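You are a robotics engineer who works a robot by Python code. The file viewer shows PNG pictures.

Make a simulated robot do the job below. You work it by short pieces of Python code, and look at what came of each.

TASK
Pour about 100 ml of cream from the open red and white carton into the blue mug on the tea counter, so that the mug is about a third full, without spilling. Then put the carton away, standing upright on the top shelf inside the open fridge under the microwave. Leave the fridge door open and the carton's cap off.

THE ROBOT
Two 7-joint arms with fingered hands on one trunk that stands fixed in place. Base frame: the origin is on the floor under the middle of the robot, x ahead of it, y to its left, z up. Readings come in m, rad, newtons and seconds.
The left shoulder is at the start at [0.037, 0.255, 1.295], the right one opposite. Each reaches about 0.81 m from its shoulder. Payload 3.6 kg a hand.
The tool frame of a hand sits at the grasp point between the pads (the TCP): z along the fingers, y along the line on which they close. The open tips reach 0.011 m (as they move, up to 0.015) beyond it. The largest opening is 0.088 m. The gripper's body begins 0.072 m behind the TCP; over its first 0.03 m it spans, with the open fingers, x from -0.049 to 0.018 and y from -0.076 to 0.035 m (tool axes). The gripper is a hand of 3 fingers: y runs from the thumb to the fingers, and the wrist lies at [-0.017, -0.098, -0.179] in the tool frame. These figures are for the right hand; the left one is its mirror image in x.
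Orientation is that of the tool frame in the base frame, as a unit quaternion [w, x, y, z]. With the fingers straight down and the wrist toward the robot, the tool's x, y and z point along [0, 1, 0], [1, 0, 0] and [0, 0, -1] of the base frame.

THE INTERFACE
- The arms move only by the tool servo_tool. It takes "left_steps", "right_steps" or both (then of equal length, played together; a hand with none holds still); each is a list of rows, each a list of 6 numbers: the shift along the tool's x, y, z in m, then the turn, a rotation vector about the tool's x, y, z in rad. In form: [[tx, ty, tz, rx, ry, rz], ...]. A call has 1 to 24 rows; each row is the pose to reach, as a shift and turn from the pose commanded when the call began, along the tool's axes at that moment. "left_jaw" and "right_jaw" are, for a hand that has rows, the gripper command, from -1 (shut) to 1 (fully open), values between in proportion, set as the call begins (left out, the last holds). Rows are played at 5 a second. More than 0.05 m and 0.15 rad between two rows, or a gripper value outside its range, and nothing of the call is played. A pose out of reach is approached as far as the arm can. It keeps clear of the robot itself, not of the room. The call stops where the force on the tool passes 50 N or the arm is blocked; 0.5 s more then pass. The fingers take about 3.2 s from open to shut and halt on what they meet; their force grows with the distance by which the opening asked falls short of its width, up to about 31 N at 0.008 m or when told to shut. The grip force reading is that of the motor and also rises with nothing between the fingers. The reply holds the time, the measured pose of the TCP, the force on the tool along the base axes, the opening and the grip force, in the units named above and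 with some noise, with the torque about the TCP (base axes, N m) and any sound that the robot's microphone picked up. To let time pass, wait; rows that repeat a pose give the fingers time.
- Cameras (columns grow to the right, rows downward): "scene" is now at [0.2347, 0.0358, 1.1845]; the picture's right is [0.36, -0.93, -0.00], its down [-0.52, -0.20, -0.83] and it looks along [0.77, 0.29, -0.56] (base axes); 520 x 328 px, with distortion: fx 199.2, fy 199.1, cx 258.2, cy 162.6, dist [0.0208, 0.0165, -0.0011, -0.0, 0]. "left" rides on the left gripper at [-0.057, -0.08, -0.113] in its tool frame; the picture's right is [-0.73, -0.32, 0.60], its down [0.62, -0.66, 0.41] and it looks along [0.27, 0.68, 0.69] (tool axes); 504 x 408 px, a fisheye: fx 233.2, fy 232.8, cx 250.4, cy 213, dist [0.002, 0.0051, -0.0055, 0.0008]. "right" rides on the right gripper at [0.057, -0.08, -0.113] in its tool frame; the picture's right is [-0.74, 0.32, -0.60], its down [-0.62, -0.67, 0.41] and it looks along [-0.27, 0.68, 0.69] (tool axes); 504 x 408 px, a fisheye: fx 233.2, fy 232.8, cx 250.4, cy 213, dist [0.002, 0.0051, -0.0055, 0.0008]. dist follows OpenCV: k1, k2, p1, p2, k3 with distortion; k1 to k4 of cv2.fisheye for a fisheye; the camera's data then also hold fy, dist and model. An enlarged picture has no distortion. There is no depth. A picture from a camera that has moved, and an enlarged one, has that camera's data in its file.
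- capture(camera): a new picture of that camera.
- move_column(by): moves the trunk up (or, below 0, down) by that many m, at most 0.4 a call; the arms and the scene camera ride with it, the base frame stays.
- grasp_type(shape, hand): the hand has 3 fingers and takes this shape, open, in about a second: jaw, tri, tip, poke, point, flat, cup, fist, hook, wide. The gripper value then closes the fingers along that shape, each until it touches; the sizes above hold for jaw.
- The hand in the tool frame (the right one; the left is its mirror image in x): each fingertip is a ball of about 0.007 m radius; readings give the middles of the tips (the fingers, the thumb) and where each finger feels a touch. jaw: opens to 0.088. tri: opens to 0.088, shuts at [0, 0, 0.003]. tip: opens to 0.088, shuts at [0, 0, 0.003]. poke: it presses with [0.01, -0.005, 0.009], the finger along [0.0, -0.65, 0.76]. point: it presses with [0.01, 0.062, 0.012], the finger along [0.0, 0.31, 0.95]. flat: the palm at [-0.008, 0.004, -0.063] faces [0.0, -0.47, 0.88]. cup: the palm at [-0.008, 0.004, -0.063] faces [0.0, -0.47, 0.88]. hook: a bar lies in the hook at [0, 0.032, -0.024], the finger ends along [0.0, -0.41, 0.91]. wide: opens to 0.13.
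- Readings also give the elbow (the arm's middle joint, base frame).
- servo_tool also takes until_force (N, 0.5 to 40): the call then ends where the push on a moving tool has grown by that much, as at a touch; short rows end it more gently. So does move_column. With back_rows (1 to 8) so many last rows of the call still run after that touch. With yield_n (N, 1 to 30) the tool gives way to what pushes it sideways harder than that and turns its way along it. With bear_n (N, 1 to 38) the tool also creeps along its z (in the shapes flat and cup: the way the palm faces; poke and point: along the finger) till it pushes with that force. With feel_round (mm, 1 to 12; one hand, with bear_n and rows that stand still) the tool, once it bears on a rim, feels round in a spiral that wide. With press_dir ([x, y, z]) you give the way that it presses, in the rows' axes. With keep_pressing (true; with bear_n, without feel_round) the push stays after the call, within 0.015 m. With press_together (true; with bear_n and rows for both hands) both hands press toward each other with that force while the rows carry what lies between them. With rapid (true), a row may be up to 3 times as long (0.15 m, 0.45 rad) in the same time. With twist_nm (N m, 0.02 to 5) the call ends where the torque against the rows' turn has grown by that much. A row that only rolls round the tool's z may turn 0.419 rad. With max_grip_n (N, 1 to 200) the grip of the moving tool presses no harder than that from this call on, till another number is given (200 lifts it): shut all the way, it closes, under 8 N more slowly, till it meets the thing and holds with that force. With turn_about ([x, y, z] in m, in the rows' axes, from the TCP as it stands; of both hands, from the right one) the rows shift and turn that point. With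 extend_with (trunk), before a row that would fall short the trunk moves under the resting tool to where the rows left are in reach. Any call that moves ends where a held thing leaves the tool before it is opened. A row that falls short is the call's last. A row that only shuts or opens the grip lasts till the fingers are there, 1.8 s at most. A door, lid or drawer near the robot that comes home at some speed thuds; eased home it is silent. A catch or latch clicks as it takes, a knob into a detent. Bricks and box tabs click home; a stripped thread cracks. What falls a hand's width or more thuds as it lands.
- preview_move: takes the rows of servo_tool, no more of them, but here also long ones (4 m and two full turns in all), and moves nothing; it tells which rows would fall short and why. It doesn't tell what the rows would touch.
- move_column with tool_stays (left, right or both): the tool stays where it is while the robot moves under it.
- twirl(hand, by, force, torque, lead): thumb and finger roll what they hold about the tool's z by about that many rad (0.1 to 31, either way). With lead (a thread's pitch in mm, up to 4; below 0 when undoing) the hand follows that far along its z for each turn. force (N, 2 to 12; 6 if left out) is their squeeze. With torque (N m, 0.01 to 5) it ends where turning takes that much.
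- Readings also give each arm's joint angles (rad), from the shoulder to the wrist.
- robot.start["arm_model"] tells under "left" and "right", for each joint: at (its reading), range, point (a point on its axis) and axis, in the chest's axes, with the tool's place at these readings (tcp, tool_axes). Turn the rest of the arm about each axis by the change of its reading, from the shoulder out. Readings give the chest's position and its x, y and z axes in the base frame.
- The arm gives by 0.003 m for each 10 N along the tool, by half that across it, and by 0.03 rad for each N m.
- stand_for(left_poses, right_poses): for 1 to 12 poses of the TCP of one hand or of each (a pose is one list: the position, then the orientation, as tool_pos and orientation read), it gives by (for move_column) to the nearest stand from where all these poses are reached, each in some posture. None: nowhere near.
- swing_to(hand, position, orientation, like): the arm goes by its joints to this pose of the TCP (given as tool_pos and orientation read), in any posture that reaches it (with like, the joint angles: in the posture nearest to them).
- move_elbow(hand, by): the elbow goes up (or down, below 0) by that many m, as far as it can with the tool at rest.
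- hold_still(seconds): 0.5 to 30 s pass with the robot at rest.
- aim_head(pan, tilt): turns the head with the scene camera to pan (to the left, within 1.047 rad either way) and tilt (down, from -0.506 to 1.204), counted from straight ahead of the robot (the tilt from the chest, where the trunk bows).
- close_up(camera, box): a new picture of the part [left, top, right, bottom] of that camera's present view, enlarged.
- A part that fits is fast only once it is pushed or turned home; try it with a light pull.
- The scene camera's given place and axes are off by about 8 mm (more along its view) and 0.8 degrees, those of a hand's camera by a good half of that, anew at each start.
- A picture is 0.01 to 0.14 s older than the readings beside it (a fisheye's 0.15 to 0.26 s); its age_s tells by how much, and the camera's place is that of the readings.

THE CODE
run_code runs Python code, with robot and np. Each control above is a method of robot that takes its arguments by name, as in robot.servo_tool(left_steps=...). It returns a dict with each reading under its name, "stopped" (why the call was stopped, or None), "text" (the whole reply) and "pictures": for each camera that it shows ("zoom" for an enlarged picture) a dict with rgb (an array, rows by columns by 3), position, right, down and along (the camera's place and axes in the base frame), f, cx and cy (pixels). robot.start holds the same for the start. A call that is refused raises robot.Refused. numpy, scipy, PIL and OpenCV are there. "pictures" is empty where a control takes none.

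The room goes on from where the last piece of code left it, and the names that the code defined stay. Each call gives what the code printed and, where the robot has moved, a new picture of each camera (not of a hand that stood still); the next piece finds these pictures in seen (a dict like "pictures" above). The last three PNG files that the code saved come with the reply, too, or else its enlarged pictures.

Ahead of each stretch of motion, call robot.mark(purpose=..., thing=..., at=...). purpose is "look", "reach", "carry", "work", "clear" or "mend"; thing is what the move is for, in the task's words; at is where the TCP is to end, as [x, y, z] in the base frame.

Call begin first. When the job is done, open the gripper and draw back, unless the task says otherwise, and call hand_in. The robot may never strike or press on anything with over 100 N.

Request:
begin()

```text
The code runs in /workdir/runs/start0.
time_s: 0.0
left_tool_pos: [0.4175, 0.394, 1.3281]
left_orientation: [-0.001, 0.707, 0.707, -0.001]
left_wrist_force: [0.5, -1.3, -0.1]
left_wrist_torque: [0.02, 0.04, -0.02]
left_finger_gap: 0.0875
left_gripper_force: 0.1
left_shape: jaw
left_fingertips: [[-0.0105, 0.0508, 0.0039], [0.0098, 0.0506, 0.003], [-0.0005, -0.0509, 0.0011]]
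left_joint angles: [1.304, 1.079, -0.337, 1.962, 1.299, -2.012, 0.56]
left_elbow: [0.1956, 0.523, 1.2755]
right_tool_pos: [0.5648, -0.0899, 1.2676]
right_orientation: [0.0, 0.707, 0.707, -0.001]
right_wrist_force: [1.1, 0.1, 0.2]
right_wrist_torque: [0.01, -0.03, -0.03]
right_finger_gap: 0.0876
right_gripper_force: 0.1
right_shape: jaw
right_fingertips: [[0.0099, 0.0511, 0.0034], [-0.0096, 0.0507, 0.0028], [-0.0002, -0.0512, 0.0006]]
right_joint angles: [1.531, 0.276, -0.925, 1.522, 0.819, -1.843, 0.899]
right_elbow: [0.3466, -0.3149, 1.2872]
trunk travel left (down, up): [-0.437, 0.32]
chest position: [0.021, 0.0012, 1.2961]
chest axes: [[0.9988, 0.0003, -0.0483], [-0.0004, 1.0, -0.0009], [0.0483, 0.0009, 0.9988]]
head pan, tilt: [0.363, 0.592]
at 0 s; pictures: scene, right, left
```

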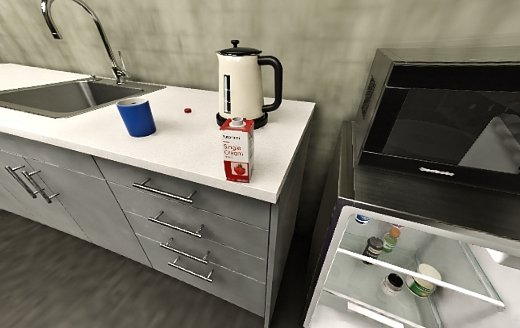

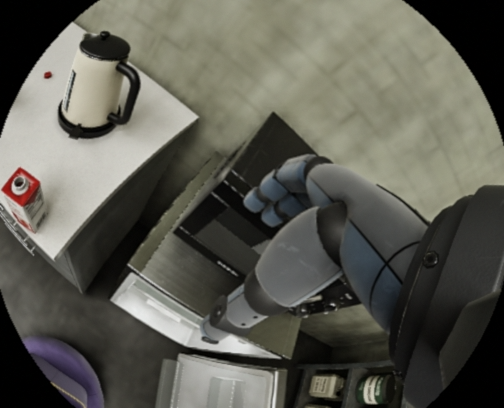

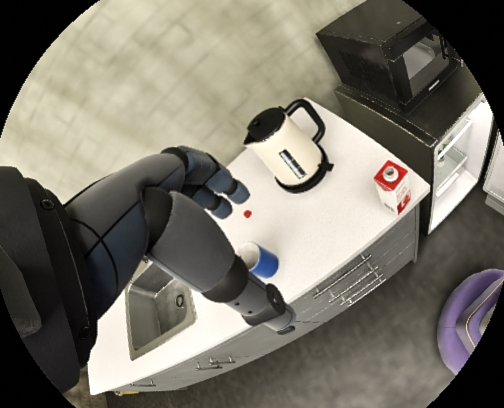

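```python
import json
from PIL import Image
s=robot.start
print(s.keys())
for k,p in s['pictures'].items():
    print(k,{a:(b if a!='rgb' else b.shape) for a,b in p.items()})
print(json.dumps(s['arm_model'],default=lambda o:np.asarray(o).tolist()))
Z={}
Z['sc_carton']=robot.close_up(camera='scene',box=[195,105,280,190])['pictures']['zoom']
Z['sc_mug']=robot.close_up(camera='scene',box=[100,85,175,145])['pictures']['zoom']
Z['sc_fr']=robot.close_up(camera='scene',box=[300,180,520,328])['pictures']['zoom']
for k,p in Z.items():
    print(k,{a:(b if a!='rgb' else b.shape) for a,b in p.items()})
```

```text
dict_keys(['stopped', 'text', 'time_s', 'left_tool_pos', 'left_orientation', 'left_wrist_force', 'left_wrist_torque', 'left_finger_gap', 'left_gripper_force', 'left_shape', 'left_fingertips', 'left_joint angles', 'left_elbow', 'right_tool_pos', 'right_orientation', 'right_wrist_force', 'right_wrist_torque', 'right_finger_gap', 'right_gripper_force', 'right_shape', 'right_fingertips', 'right_joint angles', 'right_elbow', 'trunk travel left (down, up)', 'chest position', 'chest axes', 'head pan, tilt', 'pictures', 'arm_model'])
scene {'position': array([0.2347, 0.0358, 1.1845]), 'right': array([ 3.562e-01, -9.344e-01, -2.000e-04]), 'down': array([-0.5243, -0.1996, -0.8278]), 'along': array([ 0.7735,  0.2949, -0.561 ]), 'f': 199.2, 'cx': 258.2, 'cy': 162.6, 'fy': 199.1, 'dist': array([ 0.0208,  0.0165, -0.0011, -0.    ,  0.    ]), 'model': 'radial', 'age_s': 0.036, 'rgb': (328, 520, 3)}
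right {'position': array([ 0.485 , -0.0345,  1.3809]), 'right': array([ 0.3206, -0.7337,  0.5992]), 'down': array([-0.6646, -0.6249, -0.4097]), 'along': array([ 0.675 , -0.2668, -0.6879]), 'f': 233.2, 'cx': 250.4, 'cy': 213.0, 'fy': 232.8, 'dist': array([ 0.002 ,  0.0051, -0.0055,  0.0008]), 'model': 'fisheye', 'age_s': 0.186, 'rgb': (408, 504, 3)}
left {'position': array([0.3362, 0.3372, 1.44  ]), 'right': array([-0.32  , -0.7357, -0.5969]), 'down': array([-0.6671,  0.6224, -0.4095]), 'along': array([ 0.6728,  0.2672, -0.6899]), 'f': 233.2, 'cx': 250.4, 'cy': 213.0, 'fy': 232.8, 'dist': array([ 0.002 ,  0.0051, -0.0055,  0.0008]), 'model': 'fisheye', 'age_s': 0.181, 'rgb': (408, 504, 3)}
{"left": {"at": [1.30306, 1.07879, -0.33632, 1.9621, 1.2987, -2.01236, 0.56008], "range": [[-1.15192, 2.96706], [-0.40143, 2.56563], [-2.56563, 2.56563], [0.03491, 2.51327], [-2.86234, 2.86234], [-2.00713, 2.00713], [-3.00197, 3.00197]], "point": [[0.0161, 0.1854, 0.0009], [0.0161, 0.2534, 0.001], [0.0588, 0.3359, -0.0105], [0.1737, 0.5239, -0.013], [0.2208, 0.5015, 0.0684], [0.2823, 0.4073, 0.2287], [0.3176, 0.4074, 0.1865]], "axis": [[0.0, -1.0, -0.0009], [0.2617, -0.0009, 0.9651], [-0.456, -0.8815, 0.1228], [0.7166, -0.4455, -0.5367], [-0.314, 0.481, -0.8186], [-0.4073, -0.847, -0.3415], [-0.6412, -0.0011, 0.7674]], "slides": [false, false, false, false, false, false, false], "tcp": [0.389, 0.3908, 0.0549], "tool_axes": [[-0.0005, 1.0, 0.001], [0.9987, 0.0005, 0.0502], [0.0502, 0.0011, -0.9987]]}, "right": {"at": [1.53065, 0.27576, -0.92555, 1.52123, 0.81943, -1.84289, 0.89902], "range": [[-1.15192, 2.96706], [-0.40143, 2.56563], [-2.56563, 2.56563], [0.03491, 2.51327], [-2.86234, 2.86234], [-2.00713, 2.00713], [-3.00197, 3.00197]], "point": [[0.0161, -0.1878, 0.0005], [0.0161, -0.2558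, 0.0005], [0.1061, -0.2813, -0.0029], [0.3231, -0.3183, 0.0066], [0.3772, -0.2579, 0.0591], [0.4334, -0.1103, 0.1749], [0.4687, -0.1102, 0.1327]], "axis": [[0.0, -1.0, -0.0009], [-0.0371, 0.0009, -0.9993], [0.9616, -0.2722, -0.036], [-0.1339, -0.5794, 0.804], [0.2871, 0.7538, 0.5911], [0.6016, -0.6221, 0.5011], [0.6408, 0.0014, -0.7677]], "slides": [false, false, false, false, false, false, false], "tcp": [0.54, -0.0933, 0.001], "tool_axes": [[-0.0011, 1.0, 0.0008], [0.9988, 0.0011, 0.0498], [0.0498, 0.0009, -0.9988]]}}
sc_carton {'position': array([0.2347, 0.0358, 1.1845]), 'right': array([ 3.562e-01, -9.344e-01, -2.000e-04]), 'down': array([-0.5243, -0.1996, -0.8278]), 'along': array([ 0.7735,  0.2949, -0.561 ]), 'f': 768.3, 'cx': 339.4, 'cy': 221.5, 'age_s': 0.036, 'rgb': (327, 520, 3)}
sc_mug {'position': array([0.2347, 0.0358, 1.1845]), 'right': array([ 3.562e-01, -9.344e-01, -2.000e-04]), 'down': array([-0.5243, -0.1996, -0.8278]), 'along': array([ 0.7735,  0.2949, -0.561 ]), 'f': 1091.9, 'cx': 911.4, 'cy': 421.2, 'age_s': 0.036, 'rgb': (327, 520, 3)}
sc_fr {'position': array([0.2347, 0.0358, 1.1845]), 'right': array([ 3.562e-01, -9.344e-01, -2.000e-04]), 'down': array([-0.5243, -0.1996, -0.8278]), 'along': array([ 0.7735,  0.2949, -0.561 ]), 'f': 447.7, 'cx': -61.2, 'cy': -37.3, 'age_s': 0.036, 'rgb': (327, 520, 3)}
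at 0 s; pictures: 002_zoom.png, 003_zoom.png, 004_zoom.png
```

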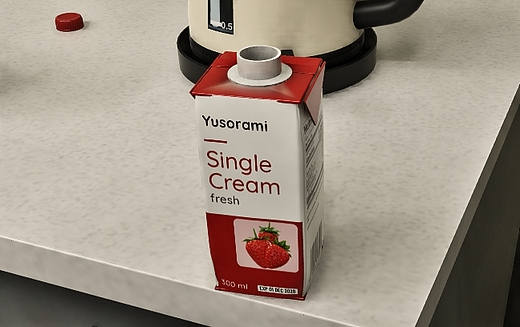

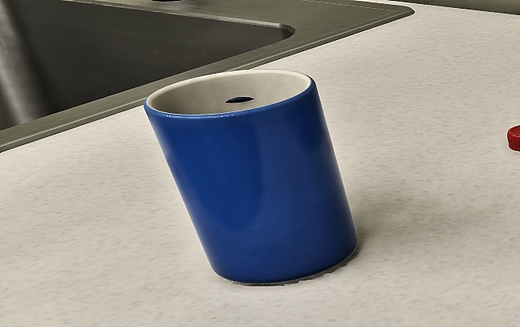

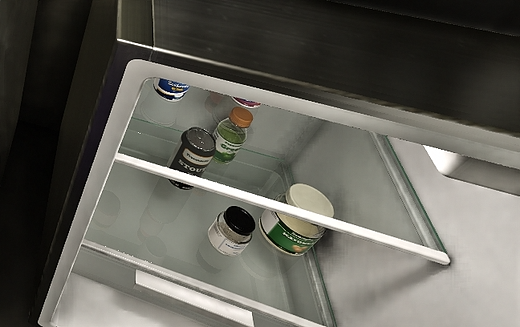

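```python
Z['l_carton']=robot.close_up(camera='left',box=[355,150,435,225])['pictures']['zoom']
Z['l_mug']=robot.close_up(camera='left',box=[220,225,300,295])['pictures']['zoom']
Z['r_carton']=robot.close_up(camera='right',box=[0,160,80,240])['pictures']['zoom']
for k in ['l_carton','l_mug','r_carton']:
    p=Z[k];print(k,{a:(b if a!='rgb' else b.shape) for a,b in p.items()})
```

```text
l_carton {'position': array([0.3362, 0.3372, 1.44  ]), 'right': array([-0.32  , -0.7357, -0.5969]), 'down': array([-0.6671,  0.6224, -0.4095]), 'along': array([ 0.6728,  0.2672, -0.6899]), 'f': 894.4, 'cx': -430.7, 'cy': 382.2, 'age_s': 0.181, 'rgb': (504, 504, 3)}
l_mug {'position': array([0.3362, 0.3372, 1.44  ]), 'right': array([-0.32  , -0.7357, -0.5969]), 'down': array([-0.6671,  0.6224, -0.4095]), 'along': array([ 0.6728,  0.2672, -0.6899]), 'f': 1390.5, 'cx': 190.1, 'cy': -43.7, 'age_s': 0.181, 'rgb': (504, 504, 3)}
r_carton {'position': array([ 0.485 , -0.0345,  1.3809]), 'right': array([ 0.3206, -0.7337,  0.5992]), 'down': array([-0.6646, -0.6249, -0.4097]), 'along': array([ 0.675 , -0.2668, -0.6879]), 'f': 500.9, 'cx': 952.2, 'cy': 302.8, 'age_s': 0.186, 'rgb': (504, 504, 3)}
at 0 s; pictures: 005_zoom.png, 006_zoom.png, 007_zoom.png
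```

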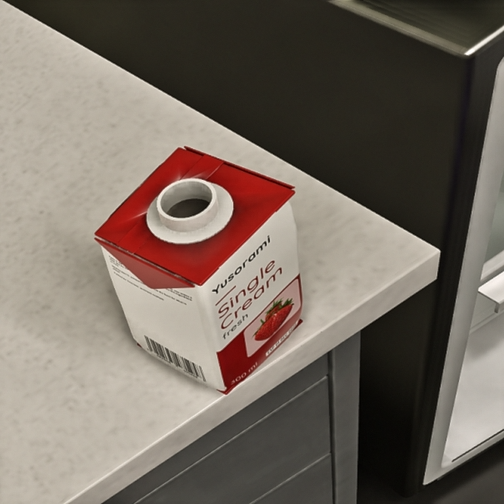

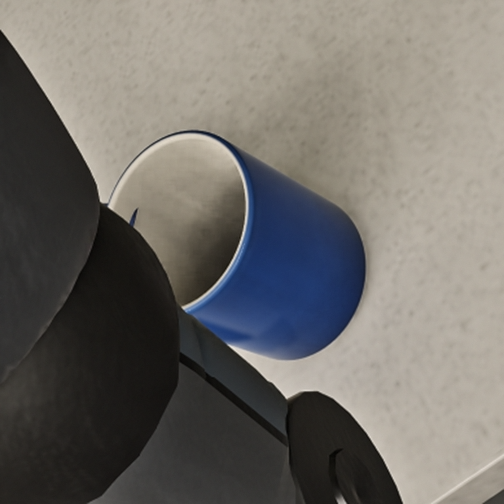

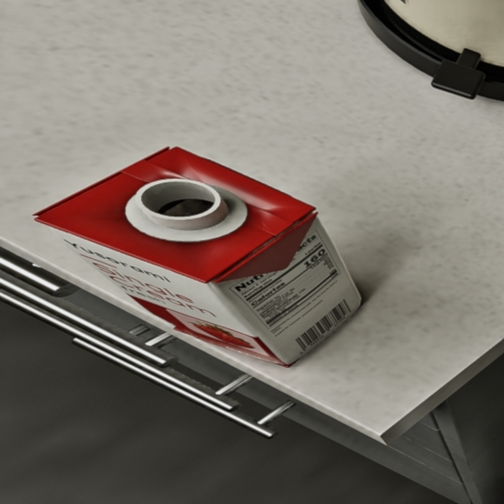

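```python
import cv2
from scipy.spatial.transform import Rotation as Rot
np.set_printoptions(precision=4,suppress=True,linewidth=160)
def ray(p,u,v):
    fx=p['f'];fy=p.get('fy',fx)
    K=np.array([[fx,0,p['cx']],[0,fy,p['cy']],[0,0,1.]])
    pt=np.array([[[u,v]]],float)
    m=p.get('model')
    if m=='fisheye': x,y=cv2.fisheye.undistortPoints(pt,K,np.array(p['dist'],float))[0,0]
    elif m=='radial': x,y=cv2.undistortPoints(pt,K,np.array(p['dist'],float))[0,0]
    else: x,y=(u-p['cx'])/fx,(v-p['cy'])/fy
    d=x*np.array(p['right'])+y*np.array(p['down'])+np.array(p['along'])
    return np.array(p['position'],float),d/np.linalg.norm(d)
def proj(p,X):
    X=np.atleast_2d(X)-np.array(p['position'])
    c=np.stack([X@np.array(p['right']),X@np.array(p['down']),X@np.array(p['along'])],1)
    fx=p['f'];fy=p.get('fy',fx);m=p.get('model')
    if m=='fisheye':
        r=np.hypot(c[:,0],c[:,1]);th=np.arctan2(r,c[:,2]);k=p['dist']
        td=th*(1+k[0]*th**2+k[1]*th**4+k[2]*th**6+k[3]*th**8)
        x=c[:,0]/np.maximum(r,1e-9)*td;y=c[:,1]/np.maximum(r,1e-9)*td
    else:
        x=c[:,0]/c[:,2];y=c[:,1]/c[:,2]
        if m=='radial':
            k=p['dist'];r2=x*x+y*y;a=1+k[0]*r2+k[1]*r2**2+k[4]*r2**3
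            x,y=x*a+2*k[2]*x*y+k[3]*(r2+2*x*x),y*a+k[2]*(r2+2*y*y)+2*k[3]*x*y
    return np.stack([fx*x+p['cx'],fy*y+p['cy']],1)
def tri(*obs):
    A=np.zeros((3,3));b=np.zeros(3);R=[]
    for p,u,v in obs:
        o,d=ray(p,u,v);M=np.eye(3)-np.outer(d,d);A+=M;b+=M@o;R.append((o,M))
    X=np.linalg.solve(A,b)
    return X,np.array([np.linalg.norm(M@(X-o)) for o,M in R])
def onz(p,u,v,z):
    o,d=ray(p,u,v);return o+d*(z-o[2])/d[2]
a,l,r=Z['sc_carton'],Z['l_carton'],Z['r_carton']
pts={'spout':[(a,259.5,53),(l,186,199),(r,180,198)],
'topFL':[(a,190,93),(l,201,286),(r,34,217)],
'topFR':[(a,300,102),(l,295,191),(r,208,283)],
'topBR':[(a,323,59),(l,184,147),(r,317,210)],
'topBL':[(a,224,52),(l,95,237),(r,172,147)],
'botFL':[(a,217,291),(l,226,393)],
'botFR':[(a,304,300),(l,303,346),(r,288,366)],
'botBR':[(a,323,256),(r,362,303)],
'counter':[(l,439,250),(r,385,438)],
}
for k,o in pts.items():
    print(k,*tri(*o))
    if len(o)==3: print('    lr',*tri(*o[1:]))
S=s['pictures']
for k in S: Image.fromarray(S[k]['rgb']).resize((S[k]['rgb'].shape[1]*2,S[k]['rgb'].shape[0]*2),Image.LANCZOS).save(f'start_{k}.png')
```

```text
spout [0.5598 0.195  1.0405] [0.0065 0.0066 0.0069]
    lr [0.5619 0.1915 1.0393] [0.0056 0.0056]
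topFL [0.5287 0.2163 1.029 ] [0.0074 0.0066 0.0067]
    lr [0.5312 0.2126 1.0274] [0.0052 0.0052]
topFR [0.5392 0.1642 1.0285] [0.007  0.0067 0.0072]
    lr [0.5412 0.1603 1.0274] [0.0057 0.0057]
topBR [0.5891 0.1729 1.0292] [0.0067 0.0061 0.0072]
    lr [0.5912 0.1693 1.0274] [0.0055 0.0055]
topBL [0.5789 0.2261 1.0289] [0.0063 0.0064 0.0073]
    lr [0.5814 0.2231 1.0264] [0.0059 0.0059]
botFL [0.5311 0.2175 0.9104] [0.0068 0.0068]
botFR [0.5381 0.1684 0.9025] [0.0056 0.0017 0.0068]
    lr [0.54   0.1663 0.8921] [0.0022 0.0022]
botBR [0.5878 0.177  0.8986] [0.0045 0.0045]
counter [0.5338 0.0959 0.9038] [0.0065 0.0065]
at 0 s; pictures: start_scene.png, start_right.png, start_left.png
```

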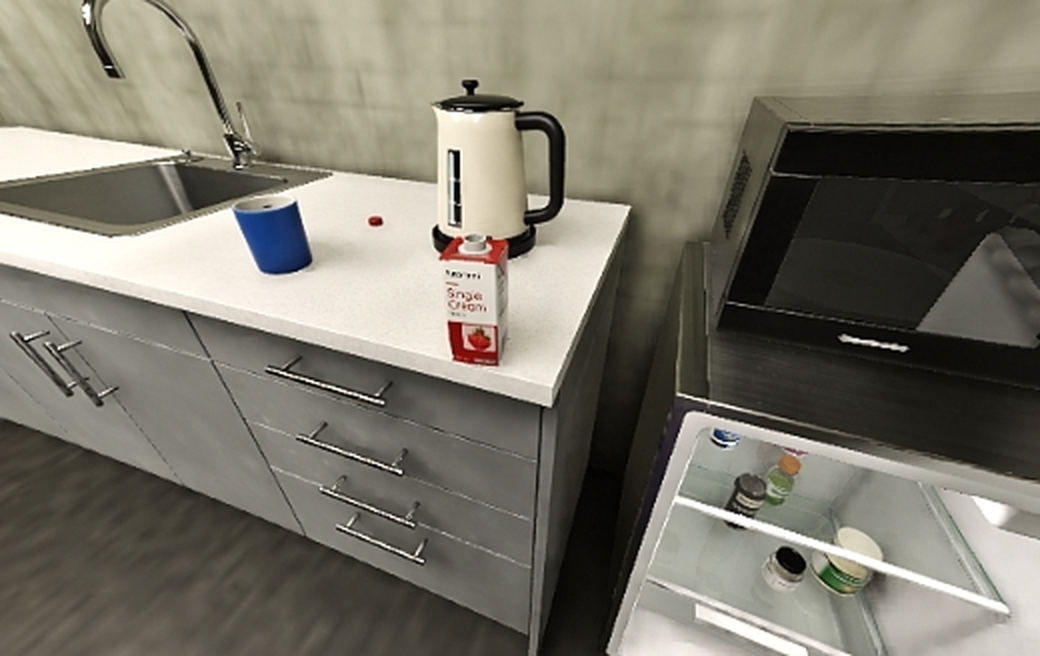

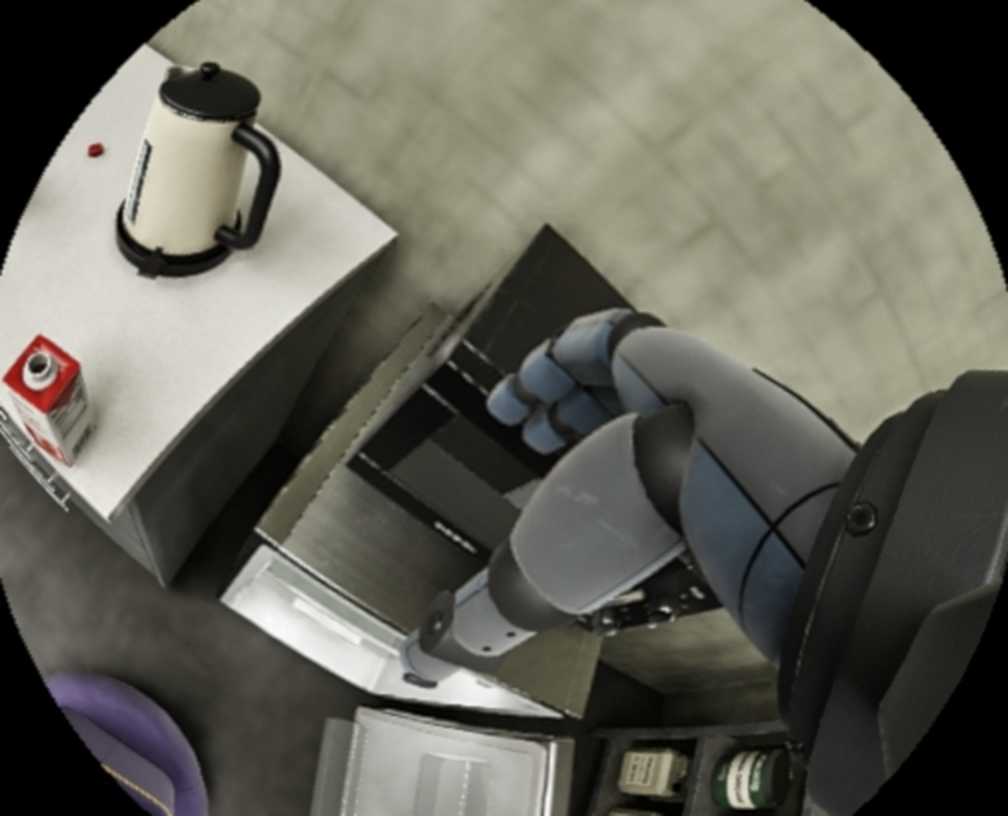

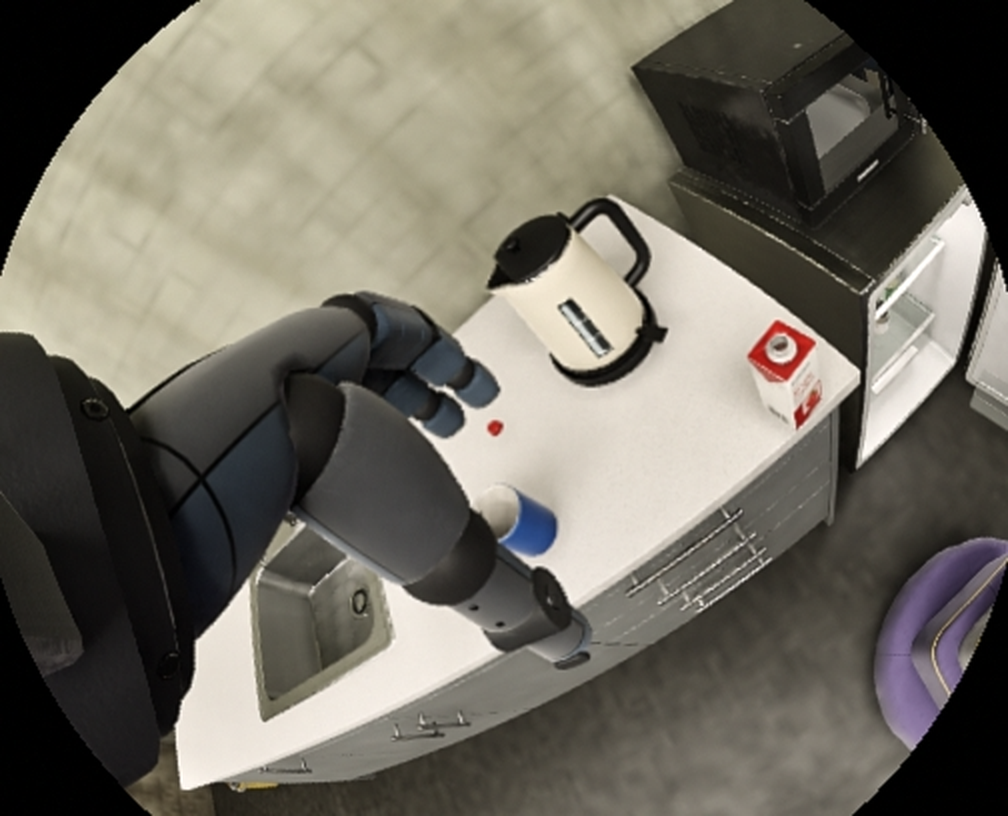

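```python
def cu(name,cam,box):
    Z[name]=robot.close_up(camera=cam,box=box)['pictures']['zoom'];return Z[name]
cu('sc_k','scene',[175,30,325,135]);cu('l_k','left',[225,85,360,225]);cu('r_k','right',[35,10,205,150])
```

```text
at 0 s; pictures: 008_zoom.png, 009_zoom.png, 010_zoom.png
```

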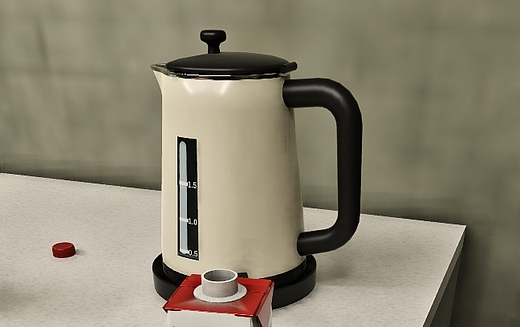

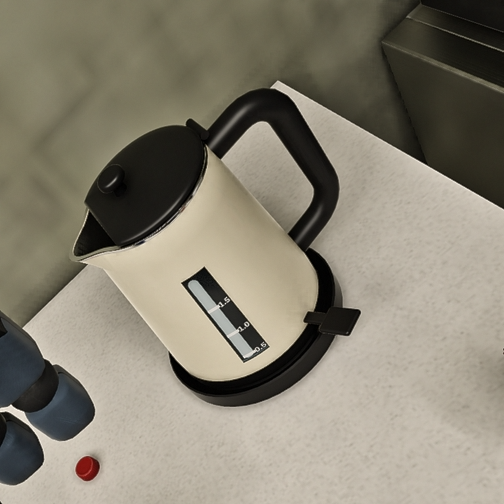

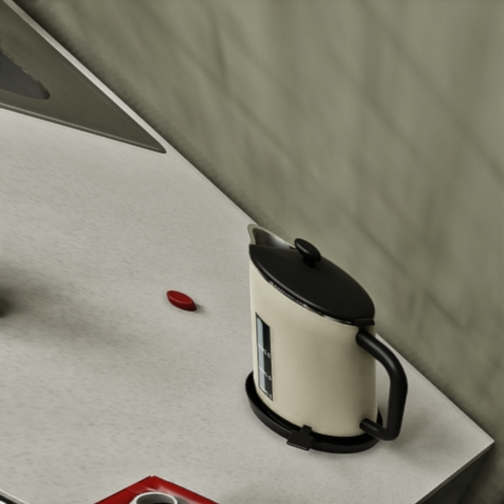

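```python
cu('sc_f','scene',[255,160,400,260]);cu('l_f','left',[400,80,504,240]);cu('r_f','right',[90,220,300,400])
```

```text
at 0 s; pictures: 011_zoom.png, 012_zoom.png, 013_zoom.png
```

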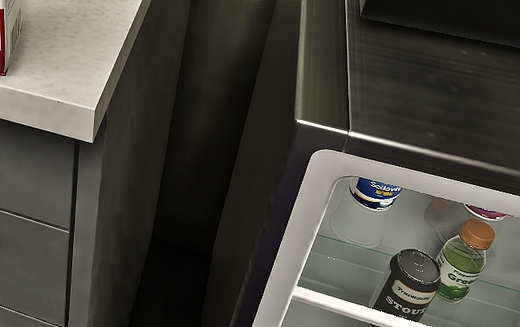

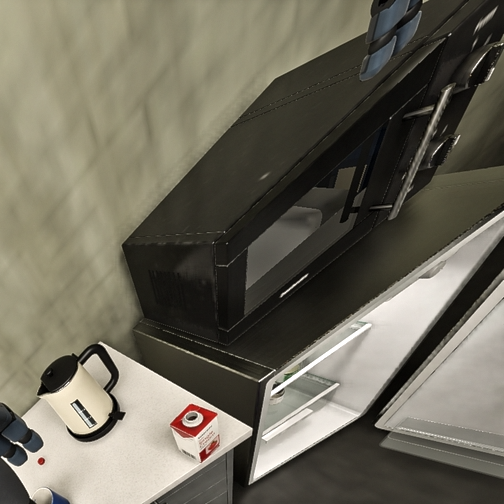

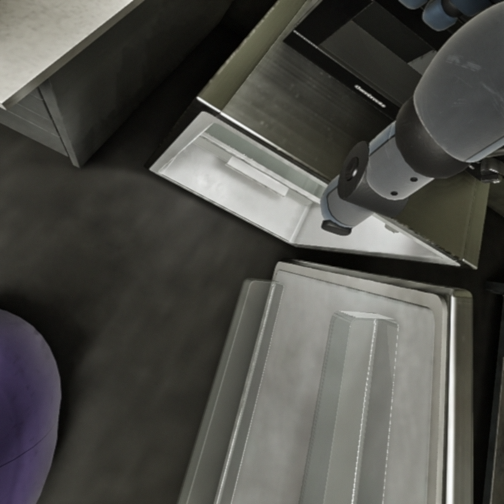

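```python
cu('sc_h','scene',[110,170,240,290]);cu('l_h','left',[300,240,400,320]);cu('l_m','left',[310,0,480,150])
```

```text
at 0 s; pictures: 014_zoom.png, 015_zoom.png, 016_zoom.png
```

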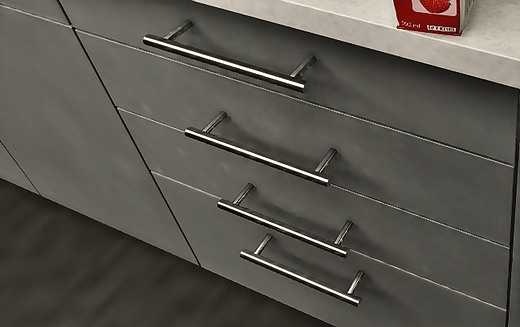

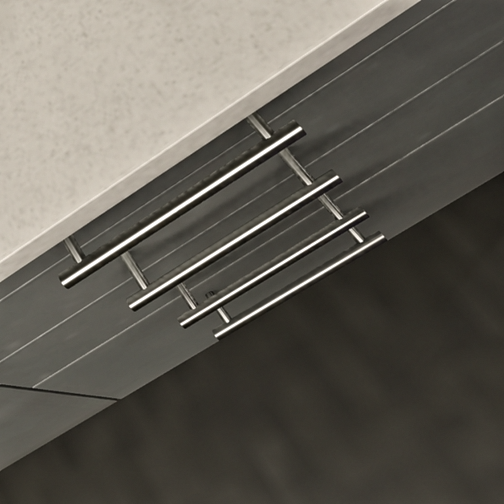

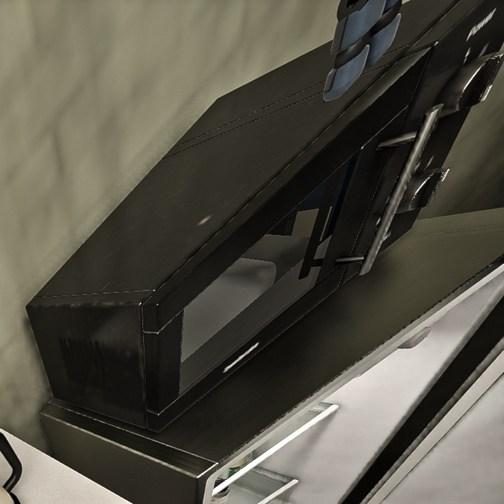

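```python
from scipy.optimize import least_squares
CAM={}
for k in Z: CAM[k]={'s':'scene','l':'left','r':'right'}[k[0]]
for k in S: Z['0'+k]=S[k];CAM['0'+k]=k
OBS={'spout':[('sc_carton',259.5,53),('l_carton',186,199),('r_carton',180,198)],
'topFL':[('sc_carton',190,93),('l_carton',201,286),('r_carton',34,217)],
'topFR':[('sc_carton',300,102),('l_carton',295,190),('r_carton',208,283)],
'topBR':[('sc_carton',323,59),('l_carton',184,147),('r_carton',317,210)],
'topBL':[('sc_carton',224,52),('l_carton',95,237),('r_carton',172,147)],
'botFL':[('sc_carton',217,291),('l_carton',226,393)],
'botFR':[('sc_carton',304,300),('r_carton',288,366)],
'cFR':[('l_carton',439,250),('r_carton',383,436),('sc_f',95,109)],
'cBR':[('sc_k',466,225),('l_k',277,80),('r_k',495,441)],
'cap':[('sc_k',63,247),('l_k',87,467),('r_k',180,298)],
'knob':[('sc_k',213,34),('l_k',110,178),('r_k',307,248)],
'gaugeTL':[('sc_k',177,137),('l_k',181,283),('r_k',256,313)],
'frTL':[('sc_f',296,121),('l_f',261,381),('r_f',197,98)],
'frBL':[('l_f',249,484),('r_f',149,169)],
'h1L':[('sc_h',144,39),('l_h',62,283)],
'h1R':[('sc_h',304,87),('l_h',303,130)],
'h2L':[('sc_h',186,132),('l_h',131,305)],
'h2R':[('sc_h',328,182),('l_h',340,178)],
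'h3L':[('sc_h',219,203),('l_h',181,323)],
'h3R':[('sc_h',346,254),('l_h',367,213)],
'h4L':[('sc_h',241,253),('l_h',216,336)],
'h4R':[('sc_h',359,303),('l_h',384,236)],
'shR':[('sc_fr',449,259),('l_m',337,407)],
}
CORR={c:np.zeros(6) for c in ['scene','left','right']}
def fix(p,cam,corr=None):
    c=(corr or CORR)[cam]
    R=np.stack([p['right'],p['down'],p['along']],1)
    q=dict(p);q['position']=np.array(p['position'])+R@c[:3]
    R2=R@Rot.from_rotvec(c[3:]).as_matrix()
    q['right'],q['down'],q['along']=R2.T
    return q
def F(k): return fix(Z[k],CAM[k])
def bundle(OBS,extra):
    names=list(OBS)
    X0=np.array([tri(*[(F(k),u,v) for k,u,v in OBS[n]])[0] for n in names])
    cams=['scene','left','right']
    sig={'scene':[.004,.004,.007,.008,.008,.008],'left':[.0025,.0025,.004,.0045,.0045,.0045],'right':[.0025,.0025,.004,.0045,.0045,.0045]}
    def res(x):
        corr={c:x[6*i:6*i+6] for i,c in enumerate(cams)}
        P=dict(zip(names,x[18:].reshape(-1,3)));r=[]
        FF={}
        for c in cams: r+=list(corr[c]/sig[c])
        for n in names:
            for k,u,v in OBS[n]:
                if k not in FF: FF[k]=fix(Z[k],CAM[k],corr)
                o,d=ray(FF[k],u,v);w=P[n]-o;w=w/np.linalg.norm(w)
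                r+=list((w-d)/0.0015)
        r+=extra(P,corr)
        return np.array(r)
    sol=least_squares(res,np.r_[np.concatenate([CORR[c] for c in cams]),X0.ravel()],loss='soft_l1',f_scale=2)
    for i,c in enumerate(cams): CORR[c]=sol.x[6*i:6*i+6]
    P=dict(zip(names,sol.x[18:].reshape(-1,3)))
    print('cost',sol.cost);print(CORR)
    for n in names: print(n,P[n],tri(*[(F(k),u,v) for k,u,v in OBS[n]])[1])
    return P
def extra(P,corr):
    r=[]
    for g in [['topFL','topFR','topBR','topBL'],['cFR','cBR','botFL','botFR'],['h1L','h1R'],['h2L','h2R'],['h3L','h3R'],['h4L','h4R']]:
        z=np.array([P[n][2] for n in g]);r+=list((z-z.mean())/0.0007)
    for g in [['h1L','h2L','h3L','h4L'],['h1R','h2R','h3R','h4R']]:
        z=np.array([P[n][:2] for n in g]);r+=list(((z-z.mean(0))/0.0007).ravel())
    return r
P=bundle(OBS,extra)
```

```text
cost 19.10476459238835
{'scene': array([ 0.0059, -0.0009,  0.0045, -0.0021,  0.0049, -0.0032]), 'left': array([ 0.002 ,  0.0032, -0.0026, -0.0022,  0.    ,  0.0044]), 'right': array([ 0.0005, -0.0033, -0.0007,  0.0014, -0.0017,  0.0075])}
spout [0.5608 0.1941 1.0395] [0.0003 0.0001 0.0003]
topFL [0.5298 0.2158 1.0279] [0.0004 0.0004 0.0005]
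topFR [0.5397 0.1634 1.0279] [0.0004 0.0005 0.0002]
topBR [0.59   0.1721 1.0281] [0.0002 0.0002 0.0002]
topBL [0.5802 0.2253 1.0279] [0.0007 0.0005 0.0003]
botFL [0.5314 0.214  0.9062] [0.0002 0.0002]
botFR [0.5406 0.1652 0.9066] [0.0004 0.0004]
cFR [0.5317 0.101  0.9062] [0.0002 0.0008 0.0006]
cBR [1.1507 0.1052 0.9062] [0.0007 0.0006 0.0007]
cap [0.8462 0.5499 0.9169] [0.0004 0.0009 0.0006]
knob [0.8479 0.3338 1.1449] [0.001  0.0005 0.0006]
gaugeTL [0.7877 0.3448 1.066 ] [0.0004 0.0006 0.001 ]
frTL [ 0.6376 -0.0252  0.8452] [0.0013 0.0015 0.0012]
frBL [ 0.6316 -0.0409  0.0775] [0.0004 0.0004]
h1L [0.5277 0.5213 0.8055] [0.0007 0.0007]
h1R [0.5281 0.3223 0.8056] [0.0004 0.0004]
h2L [0.5277 0.5209 0.6599] [0.0011 0.0011]
h2R [0.5281 0.3223 0.6601] [0.0003 0.0003]
h3L [0.5279 0.521  0.5161] [0.0004 0.0004]
h3R [0.5281 0.3223 0.5161] [0.0001 0.0001]
h4L [0.5276 0.5211 0.3928] [0.0001 0.0001]
h4R [0.5283 0.3222 0.3928] [0. 0.]
shR [ 0.745  -0.5205  0.511 ] [0.0018 0.0018]
at 0 s; pictures: none, as the robot has not moved
```

```python
for k in ['sc_mug','l_mug']:
    Image.fromarray(Z[k]['rgb']).resize((Z[k]['rgb'].shape[1]*2,Z[k]['rgb'].shape[0]*2),Image.LANCZOS).save(k+'.png')
def quat(R):
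    q=Rot.from_matrix(R).as_quat();return [q[3],q[0],q[1],q[2]]
def mat(q): return Rot.from_quat([q[1],q[2],q[3],q[0]]).as_matrix()
def side(hand,yaw,pitch=0):
    y_=np.radians(yaw);p_=np.radians(pitch)
    z=np.array([np.cos(y_)*np.cos(p_),np.sin(y_)*np.cos(p_),-np.sin(p_)])
    y=np.array([-np.sin(y_),np.cos(y_),0])*(1 if hand=='left' else -1)
    return np.stack([np.cross(y,z),y,z],1)
def pose(p,R): return [float(x) for x in list(p)+quat(R)]
for hand,y,yaws in [('left',-0.15,[-70,-50,-30,-10]),('left',-0.25,[-70,-50,-30]),('right',-0.25,[0,20,40])]:
    for yaw in yaws:
        for pitch in [0,25]:
            try:
                r=robot.stand_for(**{hand+'_poses':[pose([0.795,y,0.585],side(hand,yaw,pitch))]})
                print(hand,y,yaw,pitch,r['text'])
            except Exception as e: print(e)
```

```text
left -0.15 -70 0 by: None
left -0.15 -70 25 by: None
left -0.15 -50 0 by: None
left -0.15 -50 25 by: None
left -0.15 -30 0 by: None
left -0.15 -30 25 by: None
left -0.15 -10 0 by: None
left -0.15 -10 25 by: None
left -0.25 -70 0 by: None
left -0.25 -70 25 by: None
left -0.25 -50 0 by: None
left -0.25 -50 25 by: None
left -0.25 -30 0 by: None
left -0.25 -30 25 by: None
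right -0.25 0 0 by: -0.4
right -0.25 0 25 by: -0.4
right -0.25 20 0 by: -0.4
right -0.25 20 25 by: -0.4
right -0.25 40 0 by: -0.4
right -0.25 40 25 by: -0.4
at 0 s; pictures: scene, sc_mug.png, l_mug.png
```

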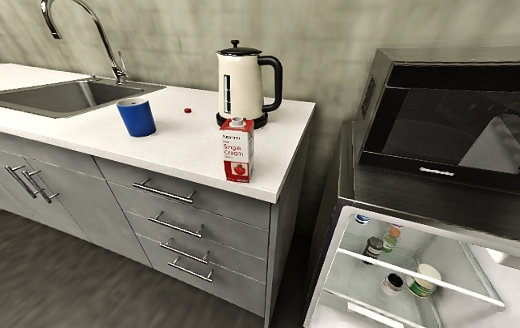

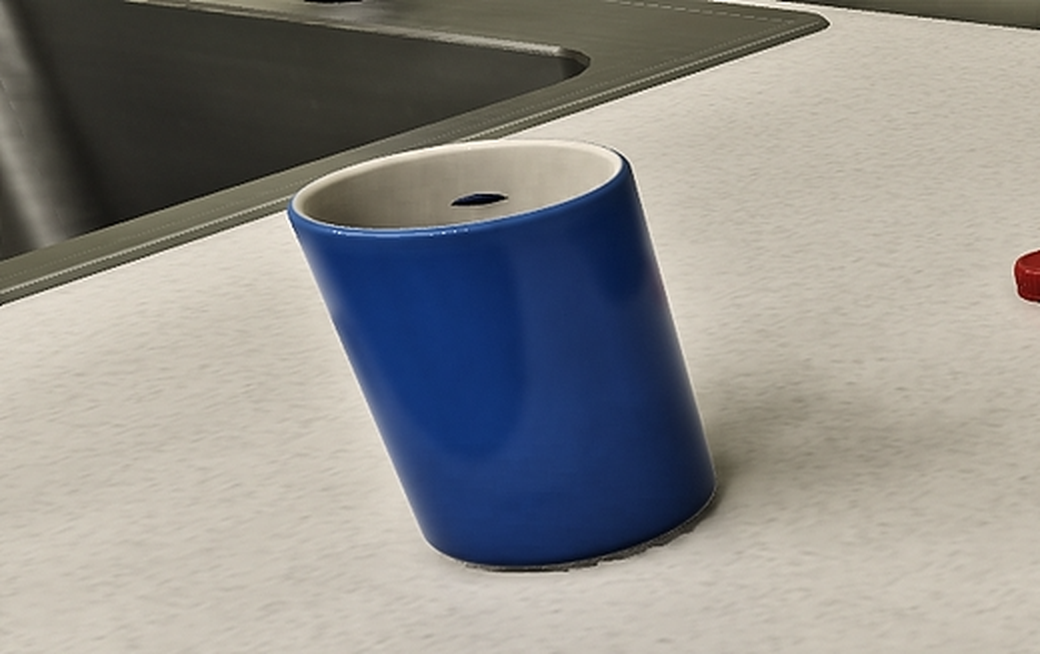

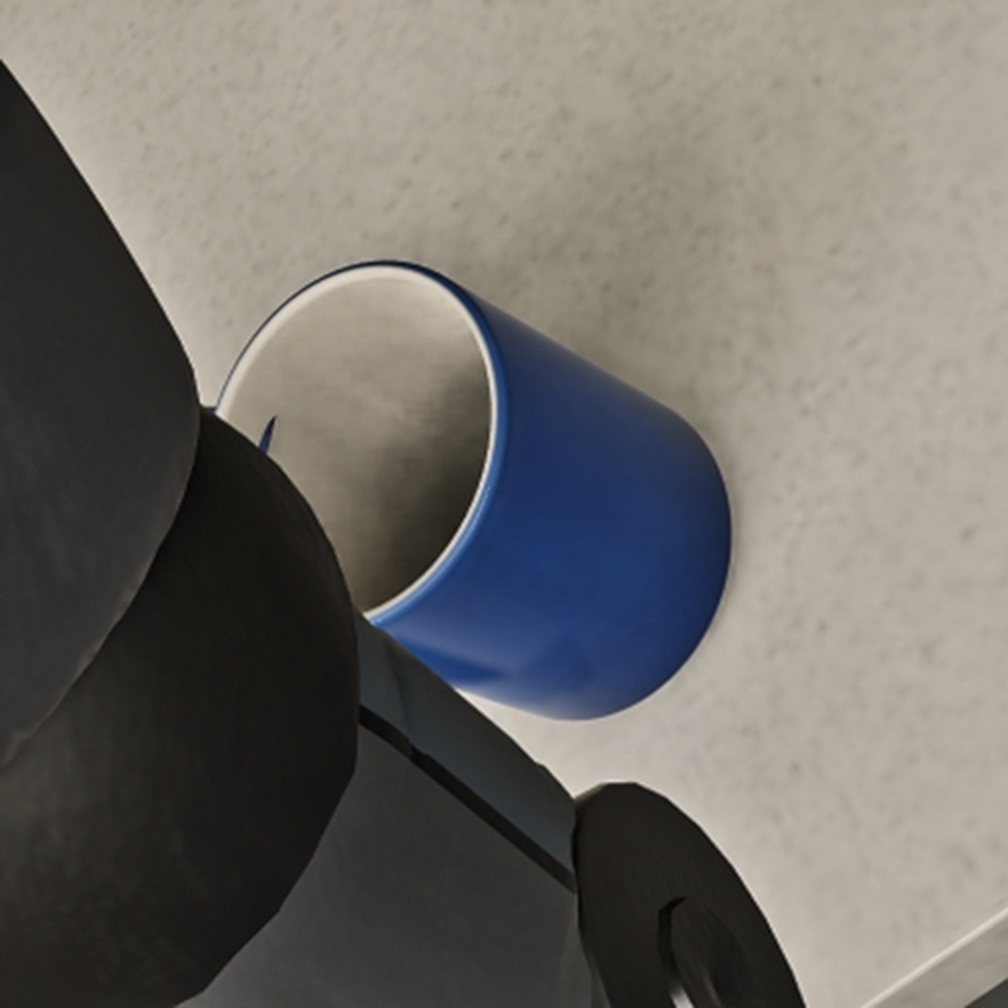

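```python
inner={'sc_mug':np.array([(298,203),(310,216),(340,224),(400,226),(470,221),(540,209),(590,191),(619,166),(600,150),(540,144),(460,149),(380,163),(325,182)])/2,
'l_mug':np.array([(228,415),(250,365),(290,315),(340,285),(390,277),(440,292),(475,335),(490,400),(485,470),(455,540),(410,587),(365,611)])/2}
bot={'sc_mug':np.array([(440,553),(480,564),(540,565),(600,555),(660,534),(700,510)])/2,
'l_mug':np.array([(725,490),(731,545),(720,610),(690,665),(640,707),(590,720)])/2}
def res(x):
    r=[]
    for k,v in inner.items():
        for u,w in v: r.append(np.linalg.norm(onz(F(k),u,w,x[2])[:2]-x[:2])-x[3])
    for k,v in bot.items():
        for u,w in v: r.append(np.linalg.norm(onz(F(k),u,w,x[4])[:2]-x[:2])-x[5])
    return np.array(r)
sol=least_squares(res,[.62,.56,1.0,.037,.91,.04]);print(sol.x,np.abs(sol.fun).max())
MUG=sol.x.copy()
print('spot',tri((F('sc_mug'),254,99),(F('l_mug'),138,208)))
for k,pp in [('sc_carton',[(238,53),(281,53),(241,53),(278,53)]),('l_carton',[(156,205),(217,192),(161,203),(212,193)])]:
    print([onz(F(k),u,v,1.0395) for u,v in pp])
for hand,pp in [('right',[0.58,0.46,1.05]),('right',[0.56,0.42,1.05]),('right',[0.55,0.35,1.05]),('right',[0.56,0.194,0.97]),('left',[0.56,0.194,0.97]),('left',[0.78,-0.1,0.6])]:
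    for yaw in [-79,-40,11,40,70,101]:
        r=robot.stand_for(**{hand+'_poses':[pose(pp,side(hand,yaw,10))]})
        print(hand,pp,yaw,r['text'])
```

```text
[0.6459 0.5638 1.0025 0.0357 0.9106 0.0374] 0.002220546768709024
spot (array([0.675 , 0.5862, 0.9872]), array([0.0004, 0.0004]))
[array([0.5566, 0.2034, 1.0395]), array([0.5642, 0.1839, 1.0395]), array([0.5571, 0.2021, 1.0395]), array([0.5637, 0.1853, 1.0395])]
[array([0.5674, 0.2031, 1.0395]), array([0.5547, 0.1848, 1.0395]), array([0.5667, 0.2012, 1.0395]), array([0.5557, 0.1863, 1.0395])]
right [0.58, 0.46, 1.05] -79 by: None
right [0.58, 0.46, 1.05] -40 by: None
right [0.58, 0.46, 1.05] 11 by: None
right [0.58, 0.46, 1.05] 40 by: None
right [0.58, 0.46, 1.05] 70 by: None
right [0.58, 0.46, 1.05] 101 by: None
right [0.56, 0.42, 1.05] -79 by: None
right [0.56, 0.42, 1.05] -40 by: None
right [0.56, 0.42, 1.05] 11 by: None
right [0.56, 0.42, 1.05] 40 by: None
right [0.56, 0.42, 1.05] 70 by: None
right [0.56, 0.42, 1.05] 101 by: None
right [0.55, 0.35, 1.05] -79 by: None
right [0.55, 0.35, 1.05] -40 by: None
right [0.55, 0.35, 1.05] 11 by: None
right [0.55, 0.35, 1.05] 40 by: None
right [0.55, 0.35, 1.05] 70 by: None
right [0.55, 0.35, 1.05] 101 by: -0.4
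right [0.56, 0.194, 0.97] -79 by: None
right [0.56, 0.194, 0.97] -40 by: None
right [0.56, 0.194, 0.97] 11 by: None
right [0.56, 0.194, 0.97] 40 by: -0.3
right [0.56, 0.194, 0.97] 70 by: -0.2
right [0.56, 0.194, 0.97] 101 by: -0.3
left [0.56, 0.194, 0.97] -79 by: -0.1
left [0.56, 0.194, 0.97] -40 by: 0.0
left [0.56, 0.194, 0.97] 11 by: -0.1
left [0.56, 0.194, 0.97] 40 by: -0.2
left [0.56, 0.194, 0.97] 70 by: None
left [0.56, 0.194, 0.97] 101 by: None
left [0.78, -0.1, 0.6] -79 by: None
left [0.78, -0.1, 0.6] -40 by: None
left [0.78, -0.1, 0.6] 11 by: None
left [0.78, -0.1, 0.6] 40 by: None
left [0.78, -0.1, 0.6] 70 by: None
left [0.78, -0.1, 0.6] 101 by: None
at 0 s; pictures: scene
```

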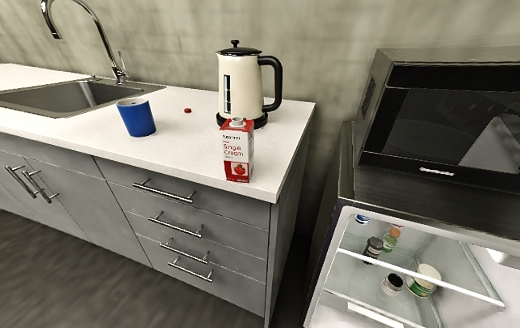

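```python
AM=s['arm_model']
def chest(r): return np.array(r['chest position']),np.array(r['chest axes']).T
def fk(hand,q,ch,full=False):
    m=AM[hand];R=np.eye(3);t=np.zeros(3);pts=[]
    for i in range(7):
        p=np.array(m['point'][i]);Ri=Rot.from_rotvec(np.array(m['axis'][i])*(q[i]-m['at'][i])).as_matrix()
        pts.append(ch[0]+ch[1]@(R@p+t))
        t=R@(p-Ri@p)+t;R=R@Ri
    p=ch[0]+ch[1]@(R@np.array(m['tcp'])+t);Rt=ch[1]@R@np.array(m['tool_axes']).T
    return (p,Rt,np.array(pts)) if full else (p,Rt)
def ik(hand,p,R,q0,ch,w=0.003):
    rg=np.array(AM[hand]['range']);q0=np.clip(q0,rg[:,0]+1e-3,rg[:,1]-1e-3)
    def f(q):
        pp,RR=fk(hand,q,ch);return np.r_[pp-p,0.3*Rot.from_matrix(RR@R.T).as_rotvec(),w*(q-q0)]
    so=least_squares(f,q0,bounds=(rg[:,0],rg[:,1]),max_nfev=60)
    return so.x,np.linalg.norm(so.fun[:6])
ch0=chest(s)
print(fk('left',s['left_joint angles'],ch0,True))
def tool(r,h): return np.array(r[h+'_tool_pos']),mat(r[h+'_orientation'])
def rel(p0,R0,p,R): return [float(x) for x in np.r_[R0.T@(np.array(p)-p0),Rot.from_matrix(R0.T@R).as_rotvec()]]
C0=np.mean([P[k] for k in ['topFL','topFR','topBR','topBL']],0);print(C0)
e1=(P['topBL']-P['topFL']+P['topBR']-P['topFR'])/2;e2=(P['topFL']-P['topFR']+P['topBL']-P['topBR'])/2
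print(np.linalg.norm(e1),np.degrees(np.arctan2(e1[1],e1[0])),np.linalg.norm(e2),np.degrees(np.arctan2(e2[1],e2[0])))
for dz in [0,-0.1]:
    ch=(ch0[0]+[0,0,dz],ch0[1]);q=np.array(s['left_joint angles'])
    for nm,p,R in [('mid',[0.5,0.36,1.12],side('left',-85,45)),('pre',[0.545,0.28,0.98],side('left',-80,10)),('grasp',[0.56,0.194,0.97],side('left',-80,10)),
      ('c',[0.56,0.4,1.1],side('left',-50,10)),('m0',[0.56,0.6,1.05],side('left',-30,10)),('m45',[0.57,0.6,1.03],side('left',-30,55)),('m90',[0.572,0.606,1.05],side('left',-30,100))]:
        q,e=ik('left',np.array(p),R,q,ch);print(dz,nm,q,round(e,4),fk('left',q,ch,True)[2][[3,5]].ravel())
p0,R0=tool(s,'left')
rows=[rel(p0,R0,p,R) for p,R in [([0.5,0.36,1.12],side('left',-85,45)),([0.545,0.28,0.98],side('left',-80,10)),([0.56,0.194,0.97],side('left',-80,10)),([0.56,0.4,1.1],side('left',-50,10)),([0.56,0.6,1.05],side('left',-30,10)),([0.57,0.6,1.03],side('left',-30,55)),([0.572,0.606,1.05],side('left',-30,105))]]
print(robot.preview_move(left_steps=rows)['text'])
```

```text
(array([0.412 , 0.3921, 1.332 ]), array([[-0.0006,  0.9999,  0.0024],
       [ 1.    ,  0.0006,  0.0003],
       [ 0.0002,  0.0024, -0.9999]]), array([[0.037 , 0.1866, 1.2961],
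       [0.037 , 0.2546, 1.2961],
       [0.0791, 0.3371, 1.2825],
       [0.1936, 0.5252, 1.2744],
       [0.2446, 0.5028, 1.3535],
       [0.3138, 0.4088, 1.5107],
       [0.347 , 0.4088, 1.4668]]))
[0.5599 0.1941 1.0279]
0.05110677747543622 10.1913958746132 0.05373735428475857 100.53598575653662
0 mid [ 0.4014  0.6794  0.2189  1.7546  1.2606 -1.4105  0.4538] 0.0001 [0.1468 0.4556 1.0822 0.3905 0.4893 1.2347]
0 pre [ 0.3365  0.2123  0.3348  1.2595  1.4971 -1.1331 -0.0017] 0.0001 [0.1503 0.3298 1.0137 0.4175 0.4394 0.9947]
0 grasp [ 0.3343  0.0679  0.2384  1.3003  1.3845 -1.002   0.0151] 0.0 [0.1527 0.2827 1.0062 0.4326 0.3534 0.9846]
0 c [ 0.3319  0.168   0.5697  1.7089  1.0166 -0.9998  0.578 ] 0.0001 [0.1467 0.3223 1.0104 0.37   0.4744 1.1145]
0 m0 [ 0.4392  0.3777  0.7748  1.2076  1.1577 -0.7819  0.2954] 0.0001 [0.1646 0.3886 1.0432 0.356  0.6048 1.0646]
0 m45 [ 0.5691  0.509   0.4539  1.2877  0.3295 -1.1354  0.6734] 0.0001 [0.1928 0.4179 1.0786 0.4203 0.5735 1.1669]
0 m90 [ 0.9944  0.5368 -0.019   0.8972 -0.1895 -1.4777  0.5958] 0.0001 [0.2721 0.4138 1.1634 0.5356 0.514  1.2291]
-0.1 mid [ 0.6458  0.7808  0.1534  1.7672  1.3273 -1.5489  0.6336] 0.0001 [0.1841 0.4774 1.0321 0.3905 0.4893 1.2347]
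-0.1 pre [ 0.3436  0.2995  0.2772  1.5562  1.4293 -1.1266  0.3655] 0.0 [0.1507 0.3544 0.9216 0.4176 0.4394 0.9946]
-0.1 grasp [ 0.3486  0.1567  0.1502  1.6044  1.26   -1.0105  0.4221] 0.0 [0.1563 0.3077 0.9112 0.4326 0.3534 0.9846]
-0.1 c [ 0.4335  0.3137  0.4867  1.8541  0.9132 -1.1138  0.9129] 0.0 [0.1715 0.3639 0.935  0.3699 0.4743 1.1145]
-0.1 m0 [ 0.4577  0.4772  0.6879  1.4297  0.9684 -0.8762  0.6931] 0.0 [0.1652 0.4144 0.9589 0.356  0.6048 1.0646]
-0.1 m45 [ 0.6667  0.7     0.2801  1.3838  0.445  -1.3272  0.8472] 0.0 [0.1956 0.4618 1.0225 0.4203 0.5735 1.1669]
-0.1 m90 [ 1.1929  0.6433 -0.2389  0.9258 -0.0225 -1.6559  0.5853] 0.0001 [0.2799 0.4364 1.1177 0.5356 0.514  1.2291]
every row is in reach
left fingertips at the last pose, as now bent (base frame): [[0.603, 0.644, 1.047], [0.587, 0.654, 1.052], [0.545, 0.56, 1.051]]
at 0 s; pictures: scene
```

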